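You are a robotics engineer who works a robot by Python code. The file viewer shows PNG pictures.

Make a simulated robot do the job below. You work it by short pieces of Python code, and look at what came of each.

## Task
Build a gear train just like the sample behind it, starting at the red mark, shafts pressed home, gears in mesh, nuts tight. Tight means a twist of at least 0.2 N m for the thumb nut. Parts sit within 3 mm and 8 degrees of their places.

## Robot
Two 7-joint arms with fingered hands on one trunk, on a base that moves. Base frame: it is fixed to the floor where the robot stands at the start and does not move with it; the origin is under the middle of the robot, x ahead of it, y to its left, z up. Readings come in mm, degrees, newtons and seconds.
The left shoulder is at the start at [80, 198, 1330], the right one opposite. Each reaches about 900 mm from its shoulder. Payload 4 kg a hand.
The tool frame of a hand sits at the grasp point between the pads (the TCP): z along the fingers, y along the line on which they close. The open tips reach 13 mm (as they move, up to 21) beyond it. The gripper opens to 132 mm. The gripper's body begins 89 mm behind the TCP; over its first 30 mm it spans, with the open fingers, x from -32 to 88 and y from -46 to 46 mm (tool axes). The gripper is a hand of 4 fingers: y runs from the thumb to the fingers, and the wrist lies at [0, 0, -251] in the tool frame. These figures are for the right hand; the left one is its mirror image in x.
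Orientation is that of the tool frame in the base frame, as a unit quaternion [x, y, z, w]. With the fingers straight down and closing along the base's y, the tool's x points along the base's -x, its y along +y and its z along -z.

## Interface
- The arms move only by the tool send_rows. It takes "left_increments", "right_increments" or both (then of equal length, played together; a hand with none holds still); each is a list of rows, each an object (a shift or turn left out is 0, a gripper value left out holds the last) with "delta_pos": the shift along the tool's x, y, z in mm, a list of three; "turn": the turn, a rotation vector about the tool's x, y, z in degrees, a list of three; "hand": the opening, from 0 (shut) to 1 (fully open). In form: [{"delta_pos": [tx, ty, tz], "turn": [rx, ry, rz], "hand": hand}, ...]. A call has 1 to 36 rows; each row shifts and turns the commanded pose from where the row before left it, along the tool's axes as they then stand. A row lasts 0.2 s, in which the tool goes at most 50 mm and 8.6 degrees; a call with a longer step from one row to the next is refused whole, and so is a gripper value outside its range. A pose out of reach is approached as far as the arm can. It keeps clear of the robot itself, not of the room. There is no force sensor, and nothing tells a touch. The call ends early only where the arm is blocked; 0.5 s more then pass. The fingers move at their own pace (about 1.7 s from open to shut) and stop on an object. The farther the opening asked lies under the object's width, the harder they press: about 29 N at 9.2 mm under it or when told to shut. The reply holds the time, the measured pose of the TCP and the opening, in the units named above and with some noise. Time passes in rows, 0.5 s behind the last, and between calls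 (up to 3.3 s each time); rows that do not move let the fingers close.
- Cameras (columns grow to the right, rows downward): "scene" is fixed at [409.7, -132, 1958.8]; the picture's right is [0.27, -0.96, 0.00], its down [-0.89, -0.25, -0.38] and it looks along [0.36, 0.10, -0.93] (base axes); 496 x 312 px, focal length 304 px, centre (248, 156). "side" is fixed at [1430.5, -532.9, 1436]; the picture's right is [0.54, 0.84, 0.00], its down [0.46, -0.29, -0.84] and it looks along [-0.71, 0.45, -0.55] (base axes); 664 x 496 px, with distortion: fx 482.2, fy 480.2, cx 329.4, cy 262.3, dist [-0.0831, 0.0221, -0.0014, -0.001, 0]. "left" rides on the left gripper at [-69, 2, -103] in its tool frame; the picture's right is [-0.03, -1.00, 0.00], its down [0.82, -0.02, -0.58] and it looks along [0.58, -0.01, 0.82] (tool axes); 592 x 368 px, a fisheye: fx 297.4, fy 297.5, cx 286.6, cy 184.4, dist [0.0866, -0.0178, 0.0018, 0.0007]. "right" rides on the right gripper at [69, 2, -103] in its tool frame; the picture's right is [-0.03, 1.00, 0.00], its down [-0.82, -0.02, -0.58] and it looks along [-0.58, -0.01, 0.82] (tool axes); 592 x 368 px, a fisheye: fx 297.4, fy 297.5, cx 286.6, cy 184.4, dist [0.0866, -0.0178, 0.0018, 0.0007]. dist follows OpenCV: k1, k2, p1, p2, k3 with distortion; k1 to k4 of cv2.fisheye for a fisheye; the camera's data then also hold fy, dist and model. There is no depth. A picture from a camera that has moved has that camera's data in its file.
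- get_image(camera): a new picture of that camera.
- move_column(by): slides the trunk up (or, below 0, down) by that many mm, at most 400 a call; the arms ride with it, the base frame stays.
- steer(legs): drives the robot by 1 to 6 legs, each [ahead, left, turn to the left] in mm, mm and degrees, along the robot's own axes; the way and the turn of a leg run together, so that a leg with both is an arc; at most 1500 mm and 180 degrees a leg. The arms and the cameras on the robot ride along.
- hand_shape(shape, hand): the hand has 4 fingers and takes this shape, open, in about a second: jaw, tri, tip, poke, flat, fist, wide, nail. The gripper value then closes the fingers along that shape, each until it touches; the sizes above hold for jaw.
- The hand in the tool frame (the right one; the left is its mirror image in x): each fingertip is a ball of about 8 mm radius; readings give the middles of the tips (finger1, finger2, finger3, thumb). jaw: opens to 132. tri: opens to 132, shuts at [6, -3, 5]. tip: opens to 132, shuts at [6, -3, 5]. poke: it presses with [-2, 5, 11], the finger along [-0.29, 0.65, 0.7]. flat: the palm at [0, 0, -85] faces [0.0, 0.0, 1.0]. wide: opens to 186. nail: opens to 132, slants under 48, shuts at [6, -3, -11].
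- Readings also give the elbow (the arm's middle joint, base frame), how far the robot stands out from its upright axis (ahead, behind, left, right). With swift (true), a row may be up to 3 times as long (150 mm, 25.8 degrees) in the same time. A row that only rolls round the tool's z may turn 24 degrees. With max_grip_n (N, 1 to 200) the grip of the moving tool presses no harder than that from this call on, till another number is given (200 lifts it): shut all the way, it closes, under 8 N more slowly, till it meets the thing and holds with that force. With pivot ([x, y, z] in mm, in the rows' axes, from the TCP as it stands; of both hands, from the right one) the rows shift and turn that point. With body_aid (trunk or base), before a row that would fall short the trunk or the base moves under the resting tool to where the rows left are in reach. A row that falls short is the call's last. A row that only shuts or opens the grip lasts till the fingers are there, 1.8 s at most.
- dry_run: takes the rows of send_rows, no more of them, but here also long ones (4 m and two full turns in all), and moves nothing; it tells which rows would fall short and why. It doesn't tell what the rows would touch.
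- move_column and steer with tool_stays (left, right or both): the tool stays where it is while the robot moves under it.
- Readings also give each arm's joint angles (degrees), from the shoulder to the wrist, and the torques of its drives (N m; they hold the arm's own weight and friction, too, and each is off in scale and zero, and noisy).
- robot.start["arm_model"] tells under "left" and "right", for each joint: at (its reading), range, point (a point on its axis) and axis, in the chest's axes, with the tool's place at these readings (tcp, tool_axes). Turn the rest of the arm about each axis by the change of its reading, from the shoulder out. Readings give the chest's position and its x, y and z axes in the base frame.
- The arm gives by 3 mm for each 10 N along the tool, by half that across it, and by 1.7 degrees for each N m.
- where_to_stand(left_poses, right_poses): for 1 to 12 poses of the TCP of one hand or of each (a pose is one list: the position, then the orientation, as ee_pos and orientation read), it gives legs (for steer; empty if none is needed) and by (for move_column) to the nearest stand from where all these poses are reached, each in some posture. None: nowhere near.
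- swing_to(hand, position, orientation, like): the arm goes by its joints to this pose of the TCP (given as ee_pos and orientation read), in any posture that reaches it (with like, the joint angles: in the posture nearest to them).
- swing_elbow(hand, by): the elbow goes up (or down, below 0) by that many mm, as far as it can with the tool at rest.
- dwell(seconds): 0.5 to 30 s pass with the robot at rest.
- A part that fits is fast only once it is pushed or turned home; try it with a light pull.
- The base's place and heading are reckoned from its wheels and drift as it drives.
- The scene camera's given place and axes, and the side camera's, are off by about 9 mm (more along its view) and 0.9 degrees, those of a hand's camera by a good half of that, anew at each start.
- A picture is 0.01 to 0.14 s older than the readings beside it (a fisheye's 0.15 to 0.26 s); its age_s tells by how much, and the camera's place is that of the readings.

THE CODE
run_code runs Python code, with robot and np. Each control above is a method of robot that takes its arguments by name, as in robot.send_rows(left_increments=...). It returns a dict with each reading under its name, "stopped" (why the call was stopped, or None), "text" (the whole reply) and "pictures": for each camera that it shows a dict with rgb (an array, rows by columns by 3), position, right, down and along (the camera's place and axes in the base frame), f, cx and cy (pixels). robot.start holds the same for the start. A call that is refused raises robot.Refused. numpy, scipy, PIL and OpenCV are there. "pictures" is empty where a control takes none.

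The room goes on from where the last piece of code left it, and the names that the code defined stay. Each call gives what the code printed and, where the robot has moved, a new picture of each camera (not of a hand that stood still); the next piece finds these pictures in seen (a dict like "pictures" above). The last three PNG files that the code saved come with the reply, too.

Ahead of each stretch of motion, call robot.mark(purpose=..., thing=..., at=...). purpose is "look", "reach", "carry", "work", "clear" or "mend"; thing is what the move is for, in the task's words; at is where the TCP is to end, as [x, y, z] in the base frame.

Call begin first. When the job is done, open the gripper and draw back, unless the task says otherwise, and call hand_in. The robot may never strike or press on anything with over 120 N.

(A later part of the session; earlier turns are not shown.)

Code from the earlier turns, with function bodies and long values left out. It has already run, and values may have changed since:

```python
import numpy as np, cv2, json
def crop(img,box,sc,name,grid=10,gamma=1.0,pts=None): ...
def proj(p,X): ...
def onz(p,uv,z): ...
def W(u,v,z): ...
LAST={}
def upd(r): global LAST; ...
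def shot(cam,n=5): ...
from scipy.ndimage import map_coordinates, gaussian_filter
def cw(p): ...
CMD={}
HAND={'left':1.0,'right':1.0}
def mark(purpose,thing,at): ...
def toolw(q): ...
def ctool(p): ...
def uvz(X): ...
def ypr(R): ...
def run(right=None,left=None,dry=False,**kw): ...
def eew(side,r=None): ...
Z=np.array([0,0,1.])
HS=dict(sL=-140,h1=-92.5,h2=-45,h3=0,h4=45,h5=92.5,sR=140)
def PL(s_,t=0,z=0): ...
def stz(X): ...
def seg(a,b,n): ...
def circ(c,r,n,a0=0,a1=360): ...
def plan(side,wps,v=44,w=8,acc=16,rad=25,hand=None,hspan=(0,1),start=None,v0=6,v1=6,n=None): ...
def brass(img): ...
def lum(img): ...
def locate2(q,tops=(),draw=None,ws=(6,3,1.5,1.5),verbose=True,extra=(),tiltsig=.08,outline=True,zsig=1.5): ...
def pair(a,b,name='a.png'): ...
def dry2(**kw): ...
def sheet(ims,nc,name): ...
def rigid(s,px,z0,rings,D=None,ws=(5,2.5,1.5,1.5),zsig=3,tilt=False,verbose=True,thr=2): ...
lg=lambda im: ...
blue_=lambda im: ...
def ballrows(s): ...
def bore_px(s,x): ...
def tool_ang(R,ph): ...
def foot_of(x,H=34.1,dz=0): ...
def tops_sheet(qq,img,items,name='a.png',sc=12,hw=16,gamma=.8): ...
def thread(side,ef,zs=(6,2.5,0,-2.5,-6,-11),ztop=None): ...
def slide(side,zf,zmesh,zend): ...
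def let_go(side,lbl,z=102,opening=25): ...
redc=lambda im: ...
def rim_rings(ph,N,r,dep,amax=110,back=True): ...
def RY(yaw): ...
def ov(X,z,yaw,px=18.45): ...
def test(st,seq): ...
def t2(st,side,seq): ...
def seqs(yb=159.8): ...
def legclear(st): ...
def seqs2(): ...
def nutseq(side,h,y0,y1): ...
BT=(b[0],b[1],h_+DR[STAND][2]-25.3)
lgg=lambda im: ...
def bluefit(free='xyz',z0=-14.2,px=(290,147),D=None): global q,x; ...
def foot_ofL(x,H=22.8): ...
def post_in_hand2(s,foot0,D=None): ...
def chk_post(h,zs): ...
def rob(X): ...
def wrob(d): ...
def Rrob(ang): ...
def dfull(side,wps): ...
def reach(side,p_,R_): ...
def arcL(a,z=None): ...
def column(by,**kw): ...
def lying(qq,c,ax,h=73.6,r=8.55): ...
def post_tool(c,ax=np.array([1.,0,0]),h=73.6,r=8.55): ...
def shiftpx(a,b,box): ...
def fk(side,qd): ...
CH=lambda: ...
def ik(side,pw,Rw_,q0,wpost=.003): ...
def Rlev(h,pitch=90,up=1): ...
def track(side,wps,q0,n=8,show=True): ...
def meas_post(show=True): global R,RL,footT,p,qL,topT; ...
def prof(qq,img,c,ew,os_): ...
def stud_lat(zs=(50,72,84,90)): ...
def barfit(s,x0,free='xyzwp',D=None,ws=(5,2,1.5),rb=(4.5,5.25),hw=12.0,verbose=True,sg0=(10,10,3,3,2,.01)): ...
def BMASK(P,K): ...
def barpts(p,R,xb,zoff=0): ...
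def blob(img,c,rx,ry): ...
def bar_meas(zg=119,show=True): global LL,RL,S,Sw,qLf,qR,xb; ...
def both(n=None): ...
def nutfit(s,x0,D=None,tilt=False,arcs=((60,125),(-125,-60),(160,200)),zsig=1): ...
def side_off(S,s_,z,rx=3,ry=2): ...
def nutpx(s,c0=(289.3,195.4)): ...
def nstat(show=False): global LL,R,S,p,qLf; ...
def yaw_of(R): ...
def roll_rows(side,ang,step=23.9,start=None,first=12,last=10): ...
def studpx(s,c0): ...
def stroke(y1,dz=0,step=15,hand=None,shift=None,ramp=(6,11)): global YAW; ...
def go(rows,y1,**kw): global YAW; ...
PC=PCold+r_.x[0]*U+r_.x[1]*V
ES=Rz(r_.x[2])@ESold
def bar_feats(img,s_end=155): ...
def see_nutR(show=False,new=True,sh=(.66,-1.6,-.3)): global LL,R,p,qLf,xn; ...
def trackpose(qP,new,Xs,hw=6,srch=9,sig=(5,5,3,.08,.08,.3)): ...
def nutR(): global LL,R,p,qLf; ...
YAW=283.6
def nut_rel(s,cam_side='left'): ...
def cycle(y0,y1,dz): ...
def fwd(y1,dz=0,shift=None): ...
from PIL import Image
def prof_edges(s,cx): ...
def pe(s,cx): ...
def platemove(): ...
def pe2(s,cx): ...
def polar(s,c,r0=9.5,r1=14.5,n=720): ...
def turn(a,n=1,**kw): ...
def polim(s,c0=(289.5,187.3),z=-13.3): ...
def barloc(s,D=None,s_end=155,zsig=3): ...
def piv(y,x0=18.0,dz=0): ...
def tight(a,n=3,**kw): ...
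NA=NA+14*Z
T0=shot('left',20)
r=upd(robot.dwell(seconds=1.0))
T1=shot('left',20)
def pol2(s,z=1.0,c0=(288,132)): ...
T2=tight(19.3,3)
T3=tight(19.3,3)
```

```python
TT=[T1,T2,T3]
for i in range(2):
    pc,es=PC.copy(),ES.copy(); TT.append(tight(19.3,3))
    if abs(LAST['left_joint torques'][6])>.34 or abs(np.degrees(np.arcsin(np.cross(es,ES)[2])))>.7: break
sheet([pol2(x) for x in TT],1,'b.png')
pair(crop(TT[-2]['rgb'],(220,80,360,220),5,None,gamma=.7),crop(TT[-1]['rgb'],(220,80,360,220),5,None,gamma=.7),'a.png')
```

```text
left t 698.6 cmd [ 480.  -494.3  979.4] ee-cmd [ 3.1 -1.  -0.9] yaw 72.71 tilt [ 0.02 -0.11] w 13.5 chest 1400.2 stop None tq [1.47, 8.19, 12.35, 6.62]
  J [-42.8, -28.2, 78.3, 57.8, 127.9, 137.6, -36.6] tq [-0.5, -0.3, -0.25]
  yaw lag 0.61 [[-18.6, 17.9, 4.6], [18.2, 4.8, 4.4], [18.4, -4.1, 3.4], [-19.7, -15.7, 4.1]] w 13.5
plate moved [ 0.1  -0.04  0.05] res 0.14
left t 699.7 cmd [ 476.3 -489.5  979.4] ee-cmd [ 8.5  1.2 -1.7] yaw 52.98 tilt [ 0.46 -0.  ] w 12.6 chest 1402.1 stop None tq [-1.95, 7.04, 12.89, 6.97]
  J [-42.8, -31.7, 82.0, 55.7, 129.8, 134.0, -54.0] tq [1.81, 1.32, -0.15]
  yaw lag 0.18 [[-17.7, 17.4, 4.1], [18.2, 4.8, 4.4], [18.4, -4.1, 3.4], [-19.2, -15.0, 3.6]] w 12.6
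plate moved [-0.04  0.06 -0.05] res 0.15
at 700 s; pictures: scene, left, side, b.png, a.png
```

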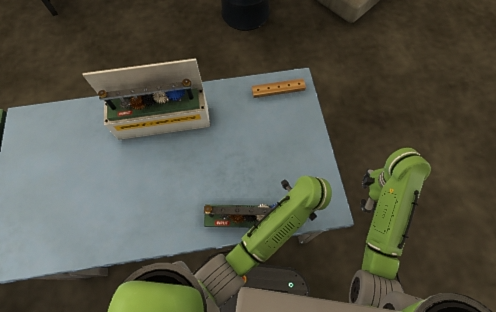

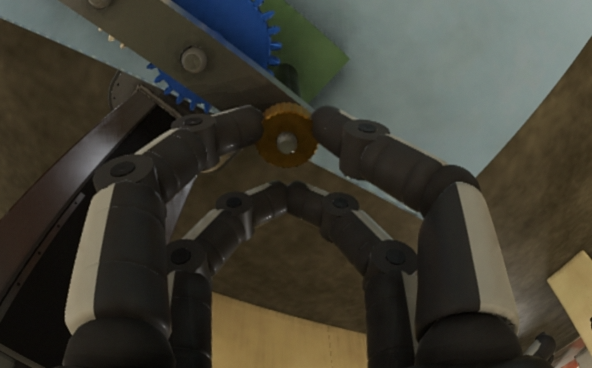

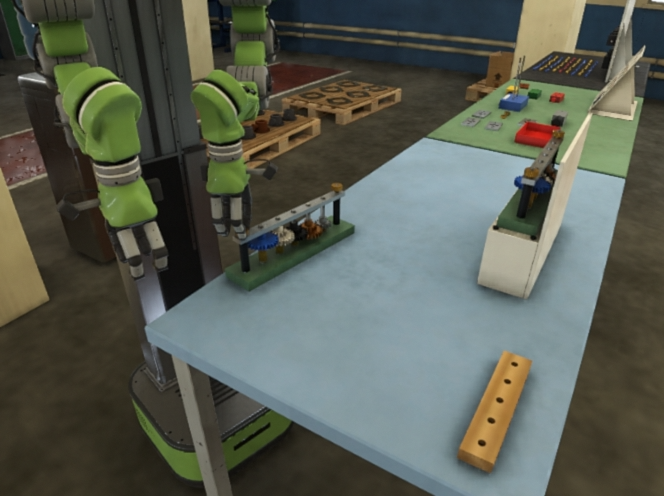

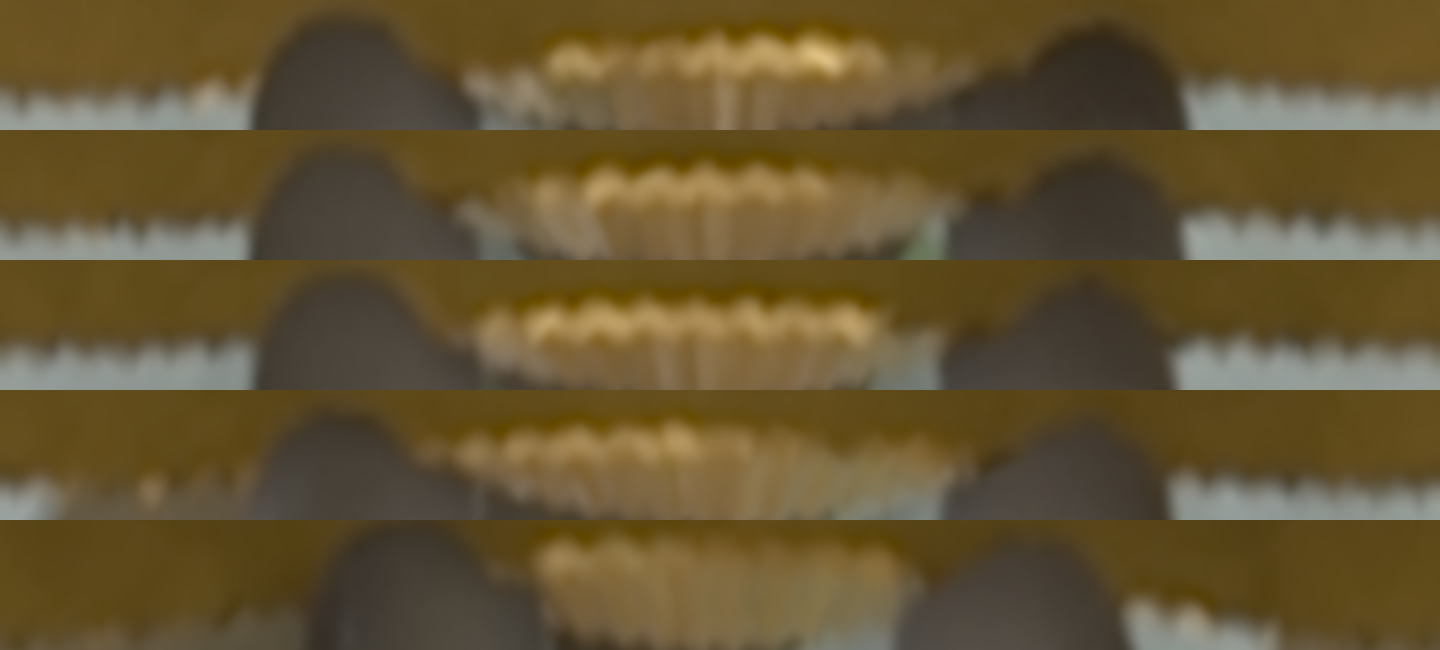

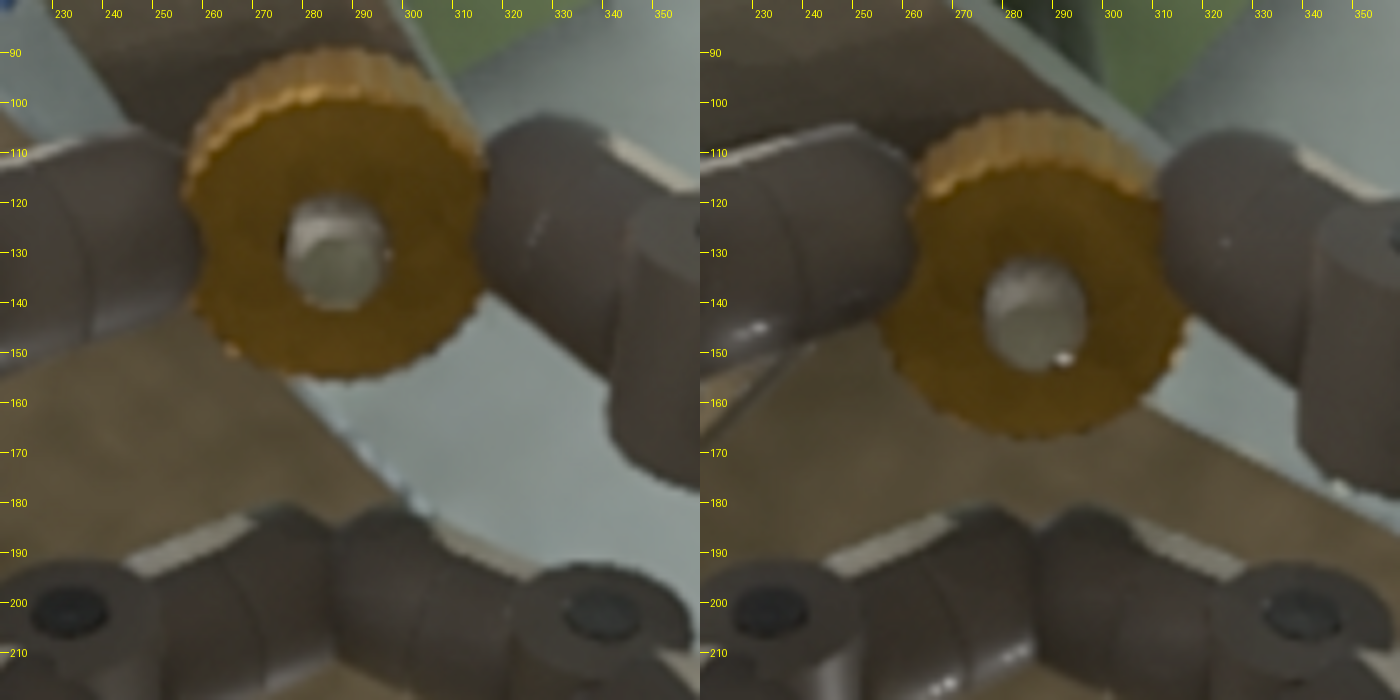

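```python
p0,R0=CMD['left']; y0=YAW; NA=NA-1.2*Z
rows=[(p0,R0,34/132),(p0,R0,None)]+[piv(y,dz=1.2*(118-y)/(118-y0))+(None,) for y in np.linspace(y0,118,9)[1:]]
assert run(left=rows,dry=True).startswith('every'); go(rows,118); print(LAST['left_fingertips'])
Lo2=shot('left',12); d,a=platemove()
qt=ctool(Lo2); P=np.concatenate([proj(qt,circ(np.array([-18,0,z]),r,36)[0]) for z,r in((-.2,12.5),(-5,3.2))])
crop(Lo2['rgb'],(200,70,380,210),7,'a.png',gamma=.7,pts=P)
```

```text
left t 702.9 cmd [ 493.2 -499.2  978.2] ee-cmd [ 5.3 -0.4 -0.7] yaw 118.36 tilt [0. 0.] w 35.1 chest 1403.2 stop None tq [1.25, 9.18, 12.02, 6.54]
  J [-41.5, -21.1, 68.4, 62.8, 124.2, 142.3, 4.1] tq [-0.45, -0.12, -0.03]
[[-18.1, 24.8, 4.8], [18.4, 24.6, 4.6], [18.0, -24.7, 4.5], [-17.5, -25.3, 5.3]]
plate moved [ 0.12  0.02 -0.02] res 0.16
at 703 s; pictures: scene, left, side, a.png
```

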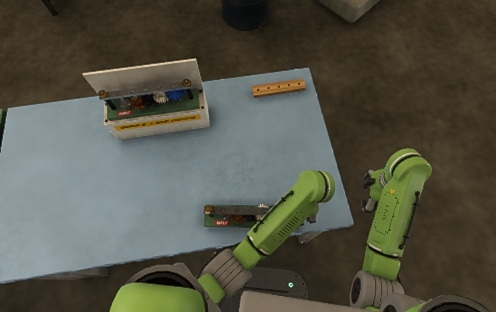

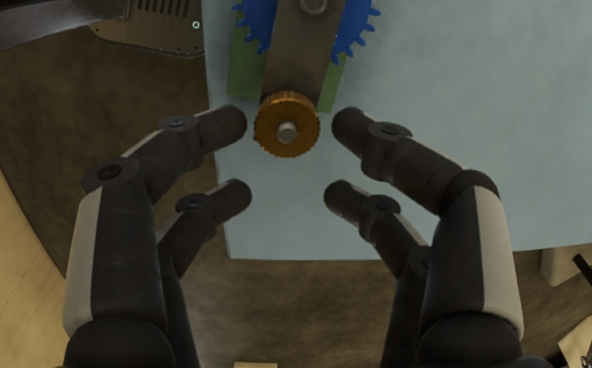

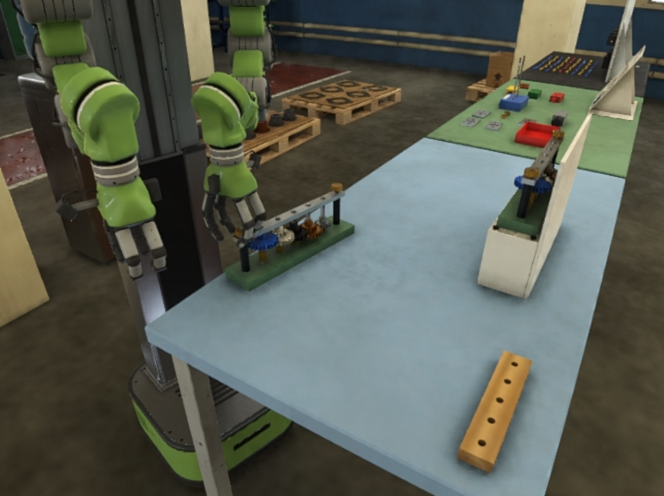

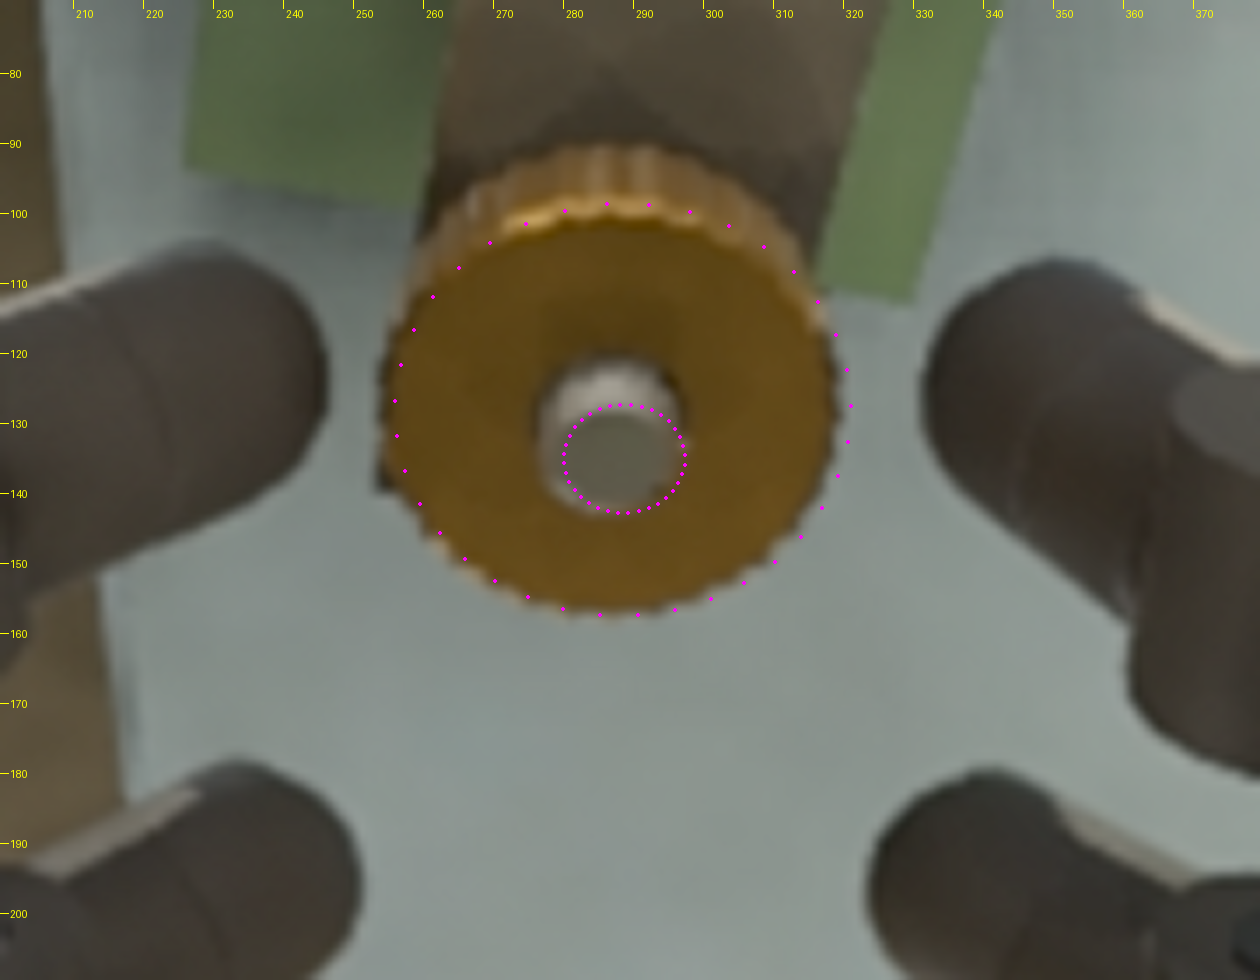

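```python
p0,R0=CMD['left']
go([(p0,R0,0.)]+[(p0,R0,None)]*6,YAW,max_grip_n=200); print(LAST['left_fingertips']); U0=shot('left',20); UU=[U0]
assert abs(LAST['left_fingertips'][0][1]-LAST['left_fingertips'][3][1])<37
for i in range(3):
    pc,es=PC.copy(),ES.copy(); UU.append(tight(9,2)); px=studpx(UU[-1],(288,132)); print(px.round(1))
    if abs(LAST['left_joint torques'][6])>.4 or abs(np.degrees(np.arcsin(np.cross(es,ES)[2])))>.7 or np.linalg.norm(px-studpx(U0,(288,132)))>4: break
sheet([pol2(x,z=0) for x in UU],1,'b.png')
sheet([crop(x['rgb'],(220,80,360,190),5,None,gamma=.7) for x in UU],2,'a.png')
```

```text
left t 705.1 cmd [ 493.2 -499.2  978.2] ee-cmd [ 4.4 -0.  -1.4] yaw 118.36 tilt [-0.16  0.04] w 14.4 chest 1403.1 stop None tq [1.5, 9.58, 12.92, 7.55]
  J [-41.5, -21.2, 68.3, 62.9, 124.4, 142.1, 4.2] tq [-0.49, -0.45, -0.04]
[[-18.3, 17.2, 4.8], [18.0, 4.3, 3.5], [18.7, -5.2, 3.6], [-19.2, -16.2, 4.0]]
left t 705.9 cmd [ 490.3 -499.1  978.2] ee-cmd [ 3.4 -0.8 -2.8] yaw 109.45 tilt [-0.1  -0.05] w 14.5 chest 1403.2 stop None tq [0.96, 8.64, 12.92, 6.74]
  J [-41.8, -22.3, 69.7, 62.1, 125.3, 141.2, -3.5] tq [-0.45, -0.31, -0.35]
  yaw lag 0.45 [[-17.6, 17.5, 4.6], [18.0, 4.3, 3.5], [18.7, -5.2, 3.6], [-19.6, -16.2, 3.7]] w 14.5
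plate moved [-0.19 -0.03  0.03] res 0.14
[287.6 130.3]
left t 706.7 cmd [ 487.6 -498.6  978.2] ee-cmd [ 3.1 -3.4 -0.5] yaw 100.17 tilt [ 0.05 -0.11] w 13.8 chest 1403.1 stop None tq [4.25, 7.39, 11.64, 6.59]
  J [-42.3, -23.4, 71.3, 61.3, 126.0, 140.1, -11.5] tq [-2.45, -0.87, -0.13]
  yaw lag 0.17 [[-17.8, 17.3, 4.1], [18.0, 4.3, 3.5], [18.7, -5.2, 3.6], [-18.2, -15.1, 4.3]] w 13.8
plate moved [-0.09  0.05 -0.01] res 0.14
[288.5 124. ]
at 707 s; pictures: scene, left, side, b.png, a.png
```

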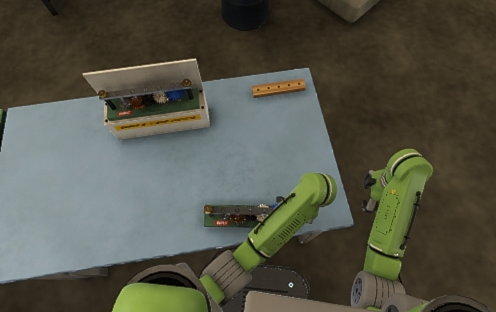

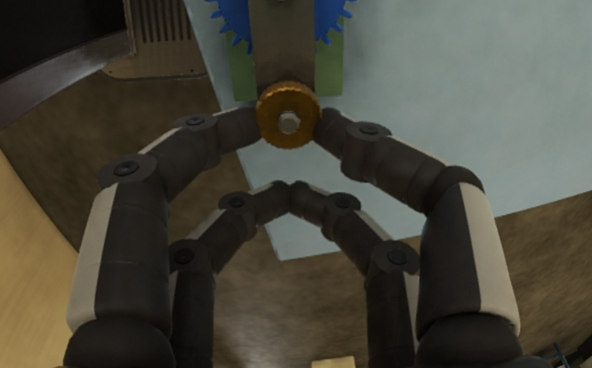

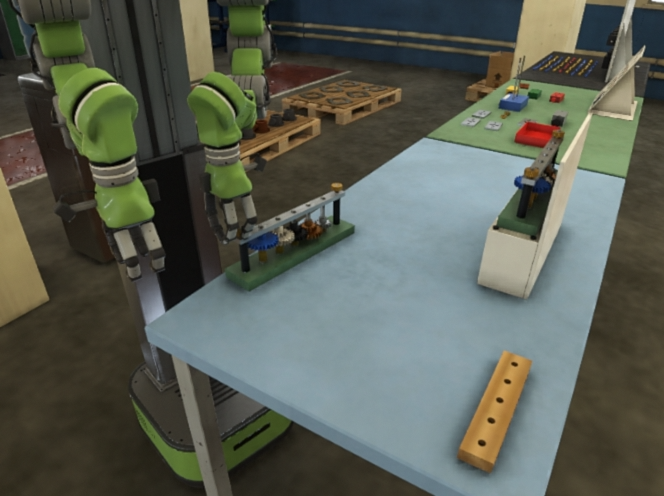

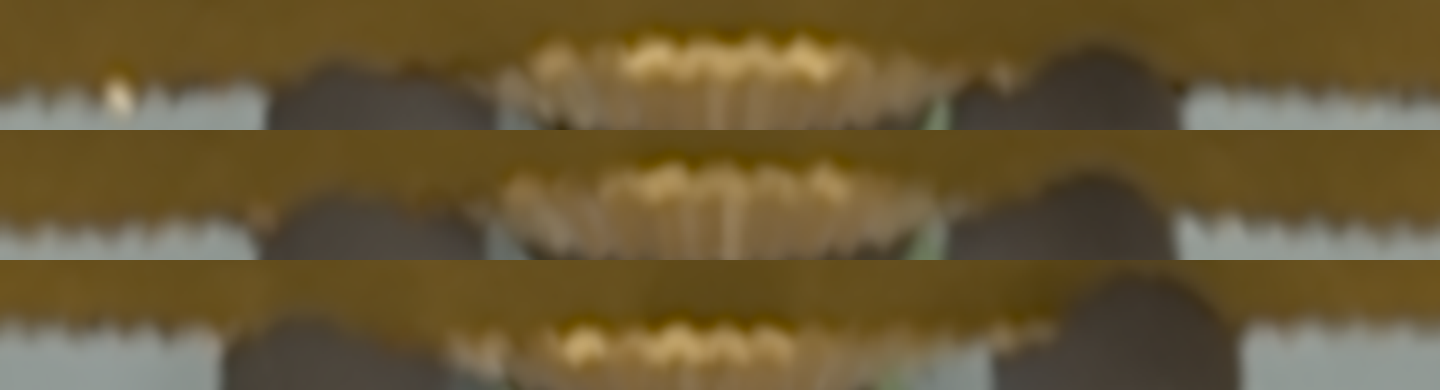

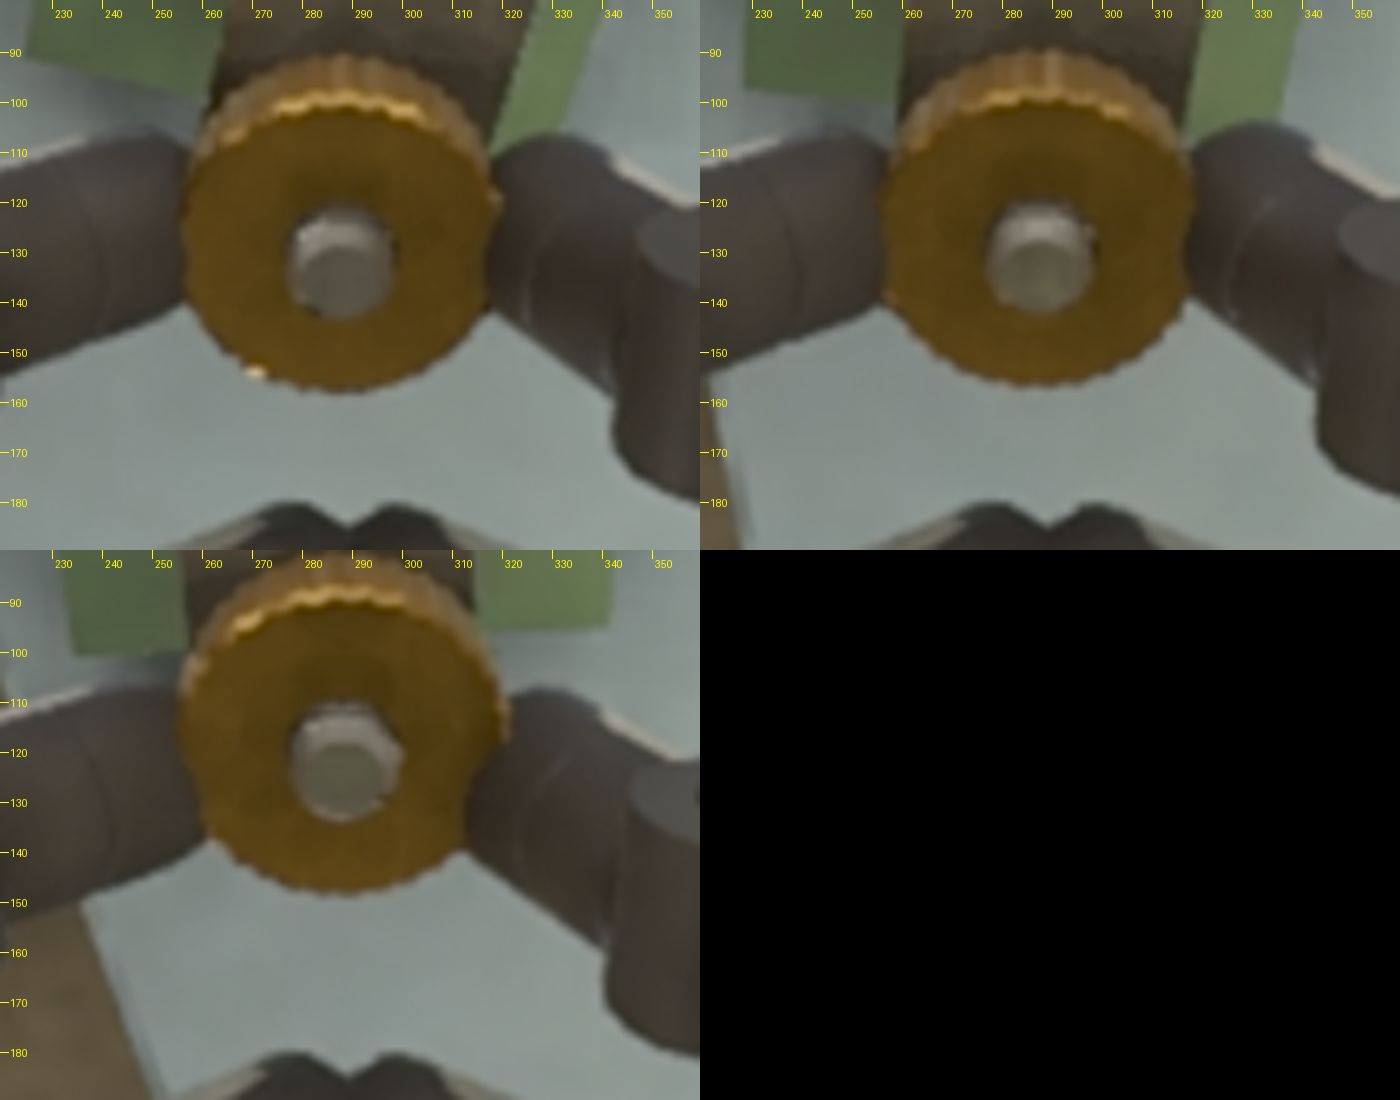

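```python
print(HS, uvz(PL(-140,0,0)), uvz(PL(140,0,0)), BT)
am=robot.start['arm_model']; print(am['right'] if not isinstance(am['right'],dict) else {k:(v if k!='joints' else [j['range'] for j in v]) for k,v in am['right'].items()})
```

```text
{'sL': -140, 'h1': -92.5, 'h2': -45, 'h3': 0, 'h4': 45, 'h5': 92.5, 'sR': 140} [ 546.2 -204.7  881.9] [ 494.4 -479.9  881.9] (np.float64(155.5), np.float64(-343.1), np.float64(-15.429367797289432))
{'at': [-1.49, -62.96, 94.97, 85.37, 108.29, 161.22, 19.79], 'range': [[-107.0, 107.0], [-66.0, 124.0], [-26.0, 95.0], [2.0, 147.0], [-164.0, 164.0], [-164.0, 164.0], [-172.0, 172.0]], 'point': [[78.9, -197.4, 100.3], [79.0, -197.4, 0.2], [-70.5, -201.3, -76.2], [49.1, -198.2, -199.5], [152.4, -195.5, -186.5], [336.5, -190.7, -90.9], [336.5, -190.7, -160.9]], 'axis': [[0.0007, -0.0001, -1.0], [0.0259, -0.9997, 0.0001], [0.0259, -0.9997, 0.0001], [0.0259, -0.9997, 0.0001], [0.8873, 0.0231, 0.4606], [0.8153, 0.293, -0.4994], [0.0009, -0.0001, -1.0]], 'slides': [False, False, False, False, False, False, False], 'tcp': [336.7, -190.8, -342.3], 'tool_axes': [[-1.0, 0.0001, -0.0009], [0.0001, 1.0, -0.0001], [0.0009, -0.0001, -1.0]]}
at 707 s; pictures: none, as the robot has not moved
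```

```python
pR,RR_=CMD['right']; print(uvz(pR),ypr(RR_),'ee-cmd',uvz(eew('right')[0]-pR), LAST['right_joint angles'])
NL=PL(-140,0,98.2)
qd=track('right',[(W(540,-520,1045),RY(140)),(W(560,-330,1045),RY(200)),(NL+45*Z,RY(250)),(NL,RY(255)),(NL,RY(150)),(NL,RY(50)),(NL,RY(-50)),(NL,RY(-75))],LAST['right_joint angles'])
pL,RL_=CMD['left']
qd=track('left',[(pL+50*Z,RL_),(W(630,-330,1040),RY(130)),(W(660,-100,1040),RY(165)),(W(560,150,1040),RY(205))],LAST['left_joint angles'])
print(LAST['left_joint angles'],LAST['left_elbow'],LAST['right_elbow'])
```

```text
[ 493.3 -713.5 1021.3] yaw 93.09 tilt [0.06 0.51] ee-cmd [-0.7 -2.7 -1.8] [11.7, -35.2, 84.6, 64.2, 118.2, 150.4, -66.8]
   [-21. -34.  92.  56. 118. 151. -82.] 0.0 max [118. 151.  82.]
   [ -46.  -10.   84.   35.  125.  142. -109.] 0.0 max [125. 150. 109.]
   [ -59.   10.   70.   22.  134.  129. -137.] 0.0 max [134. 140. 137.]
   [ -59.   10.   64.   24.  139.  121. -138.] 0.0 max [139. 128. 138.]
   [-59.  12.  51.  40. 133. 130. -38.] 0.0 max [138. 130. 125.]
   [-59.  17.  37.  54. 128. 138.  56.] 0.0 max [132. 138.  56.]
   [-59.  23.  22.  66. 123. 145. 152.] 0.0 max [127. 145. 152.]
   [-59.  24.  18.  69. 122. 146. 175.] 0.0 max [122. 146. 175.]
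   [-43. -25.  83.  56. 119. 149. -19.] 0.0 max [125. 149.  19.]
   [ -9. -27.  87.  54. 117. 151. -23.] 0.0 max [118. 151.  23.]
   [ 27. -26.  87.  53. 118. 151. -24.] 0.0 max [118. 151.  24.]
   [ 65. -13.  79.  47. 119. 149. -21.] 0.0 max [119. 151.  24.]
[-42.3, -23.4, 71.3, 61.3, 126.0, 140.1, -11.5] [387.2, -112.1, 1162.8] [461.0, -458.6, 1182.3]
at 707 s; pictures: none, as the robot has not moved
```

```python
Lw=[(pL+50*Z,RL_),(W(630,-330,1040),RY(130)),(W(660,-100,1040),RY(165)),(W(560,150,1040),RY(205))]
Rw_=[(pR,RR_),(pR,RR_),(W(540,-520,1045),RY(140)),(W(560,-330,1045),RY(200)),(NL+45*Z,RY(260)),(NL,RY(275))]+[(NL,RY(y)) for y in np.linspace(275,-65,9)[1:]]
print(dry2(left=Lw,right=Rw_))
Rw2=Rw_[:6]+[(NL,RY(y)) for y in np.linspace(275,-85,13)[1:]]
print(dry2(left=Lw,right=Rw2))
Rw3=Rw_[:5]+[(NL,RY(y)) for y in (275,282,289,296,303)]
print(dry2(left=Lw,right=Rw3))
```

```text
every row is in reach
right hand would fall short: row 18 (row 18: joint 7 at its end (1 is at the shoulder); short by 1.0 mm and 7.0 degrees; the last pose is in reach with the trunk moved by -100.0 mm; with body_aid the robot looks for a place from which the rows are in reach)
right hand would fall short: row 10 (row 10: joint 4, 7 at its end (1 is at the shoulder); short by 1.0 mm and 6.0 degrees; the last pose is in reach with the trunk moved by -100.0 mm; with body_aid the robot looks for a place from which the rows are in reach)
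at 707 s; pictures: scene, side
```

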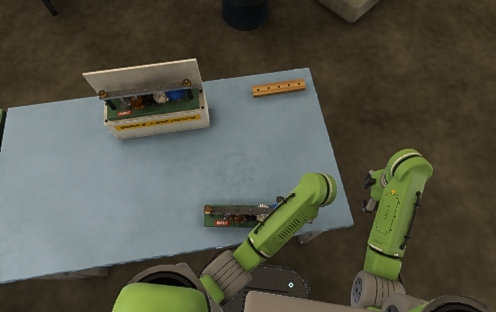

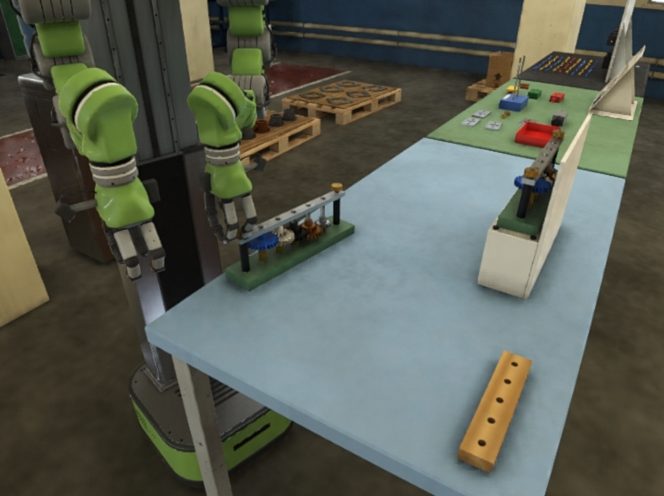

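```python
print(LAST['t'],LAST['left_width'],LAST['right_shape'],uvz(CMD['left'][0]),uvz(CMD['right'][0]))
pL,RL_=CMD['left']; pR,RR_=CMD['right']; Y0=272; NLh=PL(-140,0,98.2+24)-(eew('right')[0]-pR)*0
lp=[(pL,RL_,38/132),(pL,RL_,None)]+plan('left',[(pL+55*Z,RL_,22),(W(630,-330,1045),RY(130)),(W(660,-100,1045),RY(165)),(W(560,150,1045),RY(205))],v=44,rad=40,v1=10)
HAND['right']=1.
rp=[(pR,RR_,None)]*3+plan('right',[(W(540,-520,1050),RY(150)),(W(562,-330,1050),RY(215)),(NLh+22*Z,RY(Y0-6)),(NLh,RY(Y0),16)],v=44,w=8.3,rad=40,hand=22/132,hspan=(0,.7))
print(len(lp),len(rp)); assert max(len(lp),len(rp))<=36
n=max(len(lp),len(rp)); print('least hand distance',min(np.linalg.norm(lp[min(i,len(lp)-1)][0]-rp[min(i,len(rp)-1)][0]) for i in range(n)).round(0))
t=run(left=lp,right=rp,dry=True); print(t); assert t.startswith('every')
mark('reach','thumb nut, left stud',NLh)
r=upd(robot.hand_shape(shape='jaw',hand='right')); assert not r['stopped']; print(r['right_fingertips'])
r=run(left=lp,right=rp); assert not r['stopped']
print(r['right_joint angles'],r['right_fingertips'])
RR=shot('right',12); d,a=platemove()
crop(RR['rgb'],(180,20,400,300),4,'a.png',gamma=.7)
```

```text
706.7 13.8 nail [ 487.6 -498.6  978.2] [ 493.3 -713.5 1021.3]
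23 28
least hand distance 192.0
every row is in reach
[[17.4, 73.1, 4.9], [-17.3, 72.9, 5.1], [-18.5, -72.8, 4.7], [17.4, -71.5, 5.1]]
right t 715.8 cmd [ 546.2 -204.7 1004.1] ee-cmd [-0.   0.2 -3.1] yaw -88.12 tilt [-0.18 -0.18] w 22.0 chest 1400.3 stop None tq [0.67, 15.06, 13.13, 6.0]
left t 715.8 cmd [ 560.  150. 1045.] ee-cmd [ 2.9  1.  -1. ] yaw -155.10 tilt [ 0.3 -0.2] w 37.7 chest 1400.3 stop None tq [1.17, 11.43, 12.76, 6.53]
[-59.4, 9.3, 67.4, 24.3, 135.2, 126.4, -157.3] [[18.1, 19.0, 5.2], [-18.8, 19.1, 4.9], [-17.5, -19.0, 5.1], [19.0, -18.7, 4.4]]
plate moved [-0.    0.03 -0.07] res 0.15
at 716 s; pictures: scene, right, left, side, a.png
```

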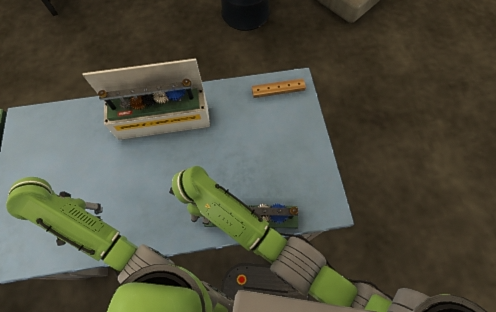

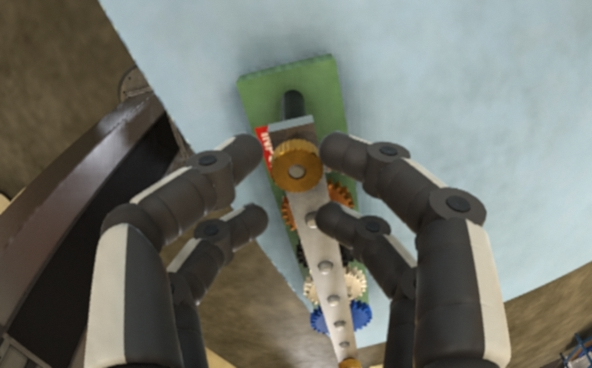

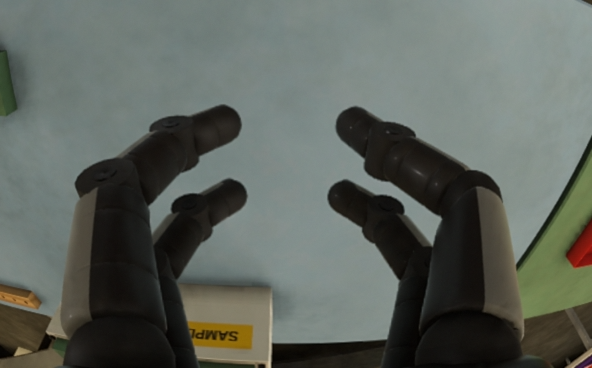

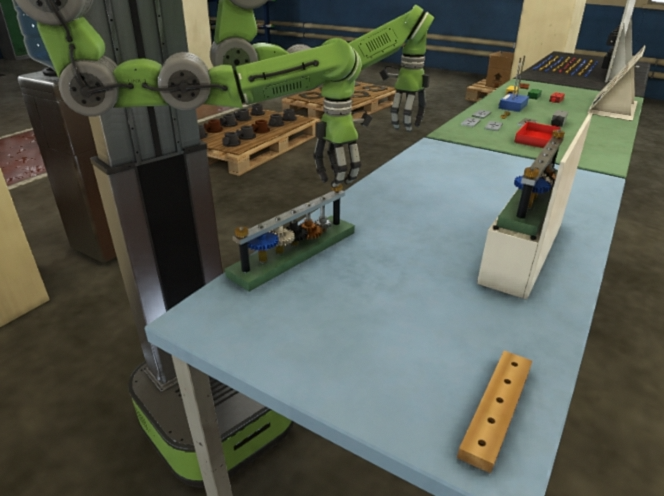

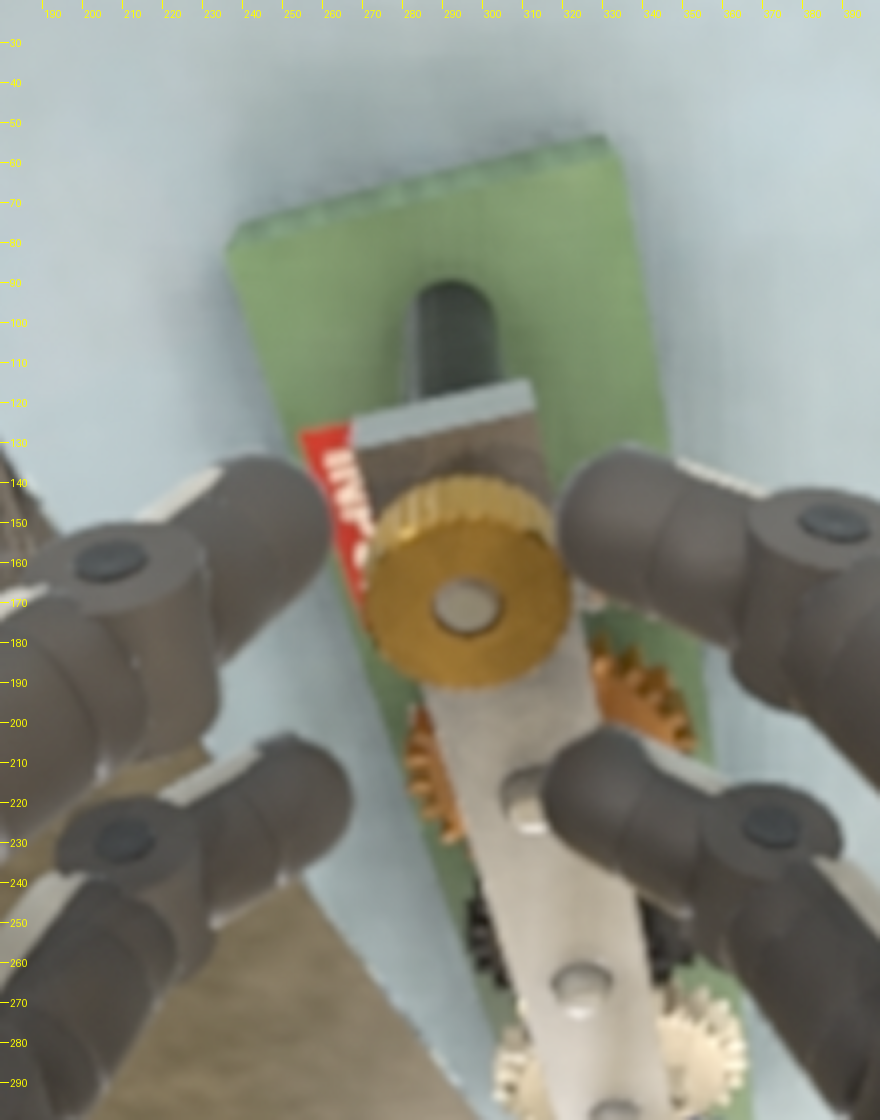

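```python
def barloc2(s,D=None,s_end=-155,zsig=3):
    q=cw(s); img=s['f32']; gi=gaussian_filter(img,(.4,.4,0)); sg=np.sign(s_end); G=bar_feats(img,s_end)[:4]
    for t_ in(-12,12):
        X,T=seg(PL(-60*sg,t_,83.6),PL(60*sg,t_,83.6),24); G.append(dict(X=X,T=T,ch=gi,sg=0,thr=5,kind='bs',bs=.3,b0=0))
        X,T=seg(PL(146*sg,t_,83.6),PL(154*sg,t_,83.6),5); G.append(dict(X=X,T=T,ch=gi,sg=0,thr=5,kind='bs',bs=.3,b0=0))
    for t_ in(-37.5,37.5):
        X,T=seg(PL(130*sg,t_,0),PL(163*sg,t_,0),10); G.append(dict(X=X,T=T,ch=gi,sg=0,thr=5,kind='ps',bs=.3,b0=0))
    return locate2(q,extra=G,outline=False,draw=D,zsig=zsig,ws=(8,4,2,1.5,1.5))
D=[]; q=barloc2(RR,D); pt,Rt=toolw(q); print('TCP',stz(pt).round(1),ypr(Rt),'cmd',stz(CMD['right'][0]).round(1),'reading',stz(eew('right')[0]).round(1))
D2=[]; x,e=rigid(RR,(296,170.5),(stz(pt)[2]-101.3),[(12.5,.7,[(60,125),(-125,-60),(150,210)],-1,brass),(4.2,0,[(-180,180)],1,lum)],D=D2,thr=1,zsig=1)
print('nut top',stz(pt+Rt@x[:3]).round(1),'axis in tool',(Rt.T@(PL(-140,0,101.3)-pt)).round(1))
crop(RR['rgb'],(200,40,400,340),4,'a.png',gamma=.8,pts=D+D2)
```

```text
locate n [15, 10, 10, 20, 20, 24, 5, 24, 1, 10, 10] med [0.1, 0.07, 0.07, 0.48, 0.07, 0.19, 0.04, 0.2, 0.03, 0.07, 0.13] shift [ 0.8  -2.58 -1.63] [ 0.37 -0.12  0.1 ] bias [ 0.16  0.42 -0.05 -0.09  0.09 -0.05  0.91 -0.15  0.03 -0.83  0.03] sig [0.2  0.29 0.58]
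TCP [-139.3   -3.5  119. ] yaw -87.98 tilt [ 0.03 -0.07] cmd [-140.    -0.2  122.2] reading [-140.1   -0.2  119.1]
hub top in tool [ 1.35  2.48 17.14] tilt [0. 0.] n [47, 66] med [0.31, 0.36]
nut top [-140.1   -0.8  101.8] axis in tool [ 1.4  3.3 17.7]
at 716 s; pictures: a.png
```

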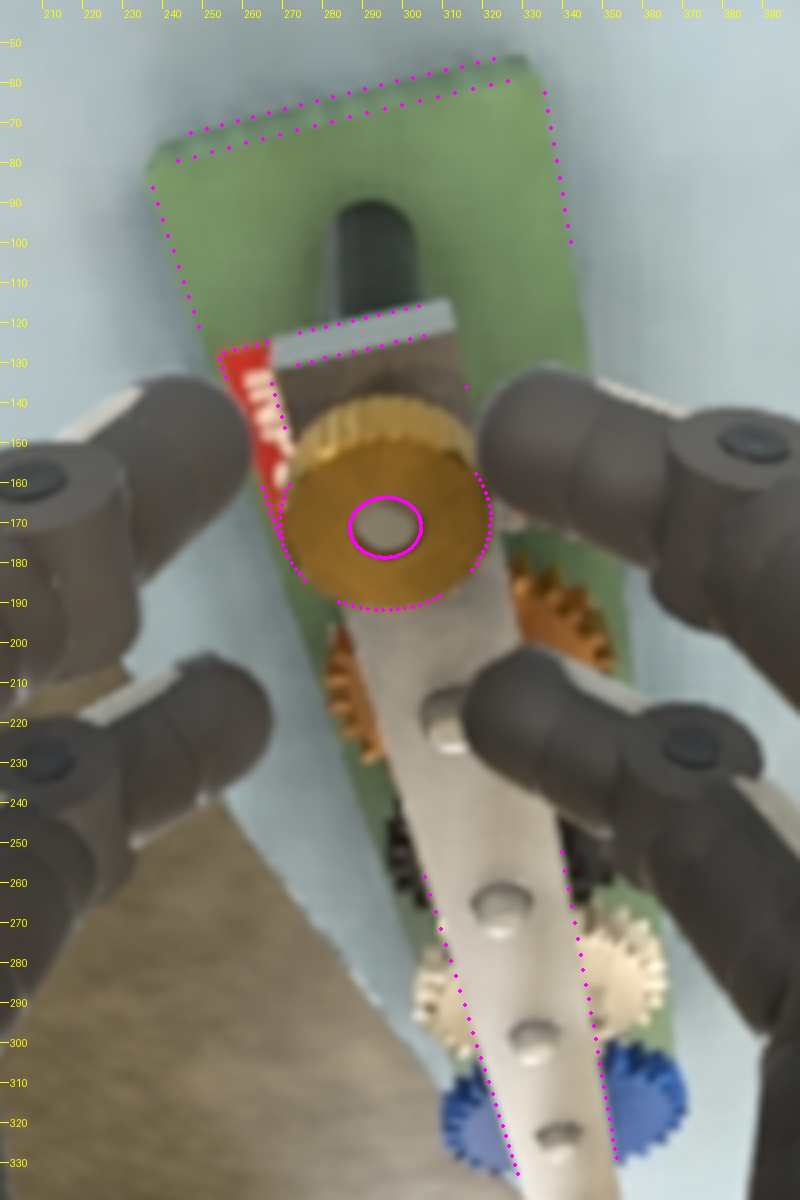

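```python
qt=ctool(RR); print(proj(qt,np.array([[18,19,5],[18,-19,5],[-18,19,5],[-18,-19,5],[0,0,-1.8],[0,0,2.]])).round(1).tolist())
YAW=Y0
def strokeR(y1,dz=0,step=16,hand=None,shift=None,ramp=(6,11),y0=None,start=None):
    p0,R0=CMD['right'] if start is None else start; y0=YAW if y0 is None else y0; a=abs(y1-y0); sg=np.sign(y1-y0); rest=a-2*sum(ramp); n=max(int(np.ceil(rest/step)),0)
    st=list(ramp)+[rest/n]*n+list(ramp[::-1]) if n else [a/4]*4
    p1=p0+dz*Z+(0 if shift is None else shift); rows=[(p1,RY(y0+sg*c_),None) for c_ in np.cumsum(st)]
    if hand is not None: rows=[(p0,R0,hand)]+rows
    return rows
def goR(rows,y1,**kw):
    global YAW
    t=run(right=rows,dry=True); assert t.startswith('every'),t
    r=run(right=rows,**kw)
    if r['stopped']: pe,Re=eew('right'); CMD['right']=(CMD['right'][0],Re); YAW=(yaw_of(Re)+.9+75)%360-75; raise RuntimeError('stopped')
    YAW=y1; print('  J',r['right_joint angles'],'tq',r['right_joint torques'][4:],'stz',stz(eew('right')[0]).round(1),'tips',r['right_fingertips'])
p0,R0=CMD['right']; sh=R0@np.array([1.3,2.5,0]); p1=p0+sh-19.3*Z
rows=plan('right',[(p0+sh-5*Z,RY(YAW)),(p1,RY(YAW))],v=8,v0=4,v1=3,rad=3)
goR(rows,YAW)
Ro=shot('right',12); d,a=platemove()
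D=[]; q=barloc2(Ro,D); pt,Rt=toolw(q); print('TCP',stz(pt).round(1))
D2=[]; x,e=rigid(Ro,(291,188),(stz(pt)[2]-101.5),[(12.5,.7,[(70,110),(-110,-70),(160,200)],-1,brass),(4.2,0,[(-180,180)],1,lum)],D=D2,thr=1,zsig=1)
crop(Ro['rgb'],(200,100,400,270),6,'a.png',gamma=.8,pts=D+D2)
```

```text
[[336.9, 152.2], [244.1, 154.2], [331.4, 218.6], [252.0, 220.3], [291.5, 198.4], [291.3, 193.0]]
right t 716.8 cmd [ 549.  -204.5  984.8] ee-cmd [ 0.5 -0.6 -2.2] yaw -88.12 tilt [-0.21 -0.44] w 22.0 chest 1395.6 stop None tq [0.51, 14.79, 13.42, 6.84]
  J [-59.1, 10.2, 63.6, 26.1, 136.3, 124.7, -156.5] tq [0.06, 0.0, 0.0] stz [-140.2    3.2  100.7] tips [[18.1, 19.0, 5.2], [-18.8, 19.1, 4.9], [-17.5, -19.0, 5.1], [19.0, -18.7, 4.4]]
plate moved [ 0.04 -0.02  0.01] res 0.16
locate n [11, 10, 10, 17, 20, 24, 3, 23, 5, 10, 10] med [0.11, 0.1, 0.12, 0.98, 0.1, 0.09, 0.14, 0.21, 0.24, 0.07, 0.27] shift [ 0.96 -1.88 -0.74] [ 0.17 -0.16  0.18] bias [ 0.16  0.33 -0.08  0.09 -0.31  0.15  0.84  0.14 -0.49 -0.98 -0.05] sig [0.19 0.31 0.56]
TCP [-1.399e+02 -1.000e-01  1.009e+02]
hub top in tool [ 0.59 -0.45 -1.85] tilt [-0.  0.] n [30, 85] med [0.5, 0.12]
at 717 s; pictures: scene, right, side, a.png
```

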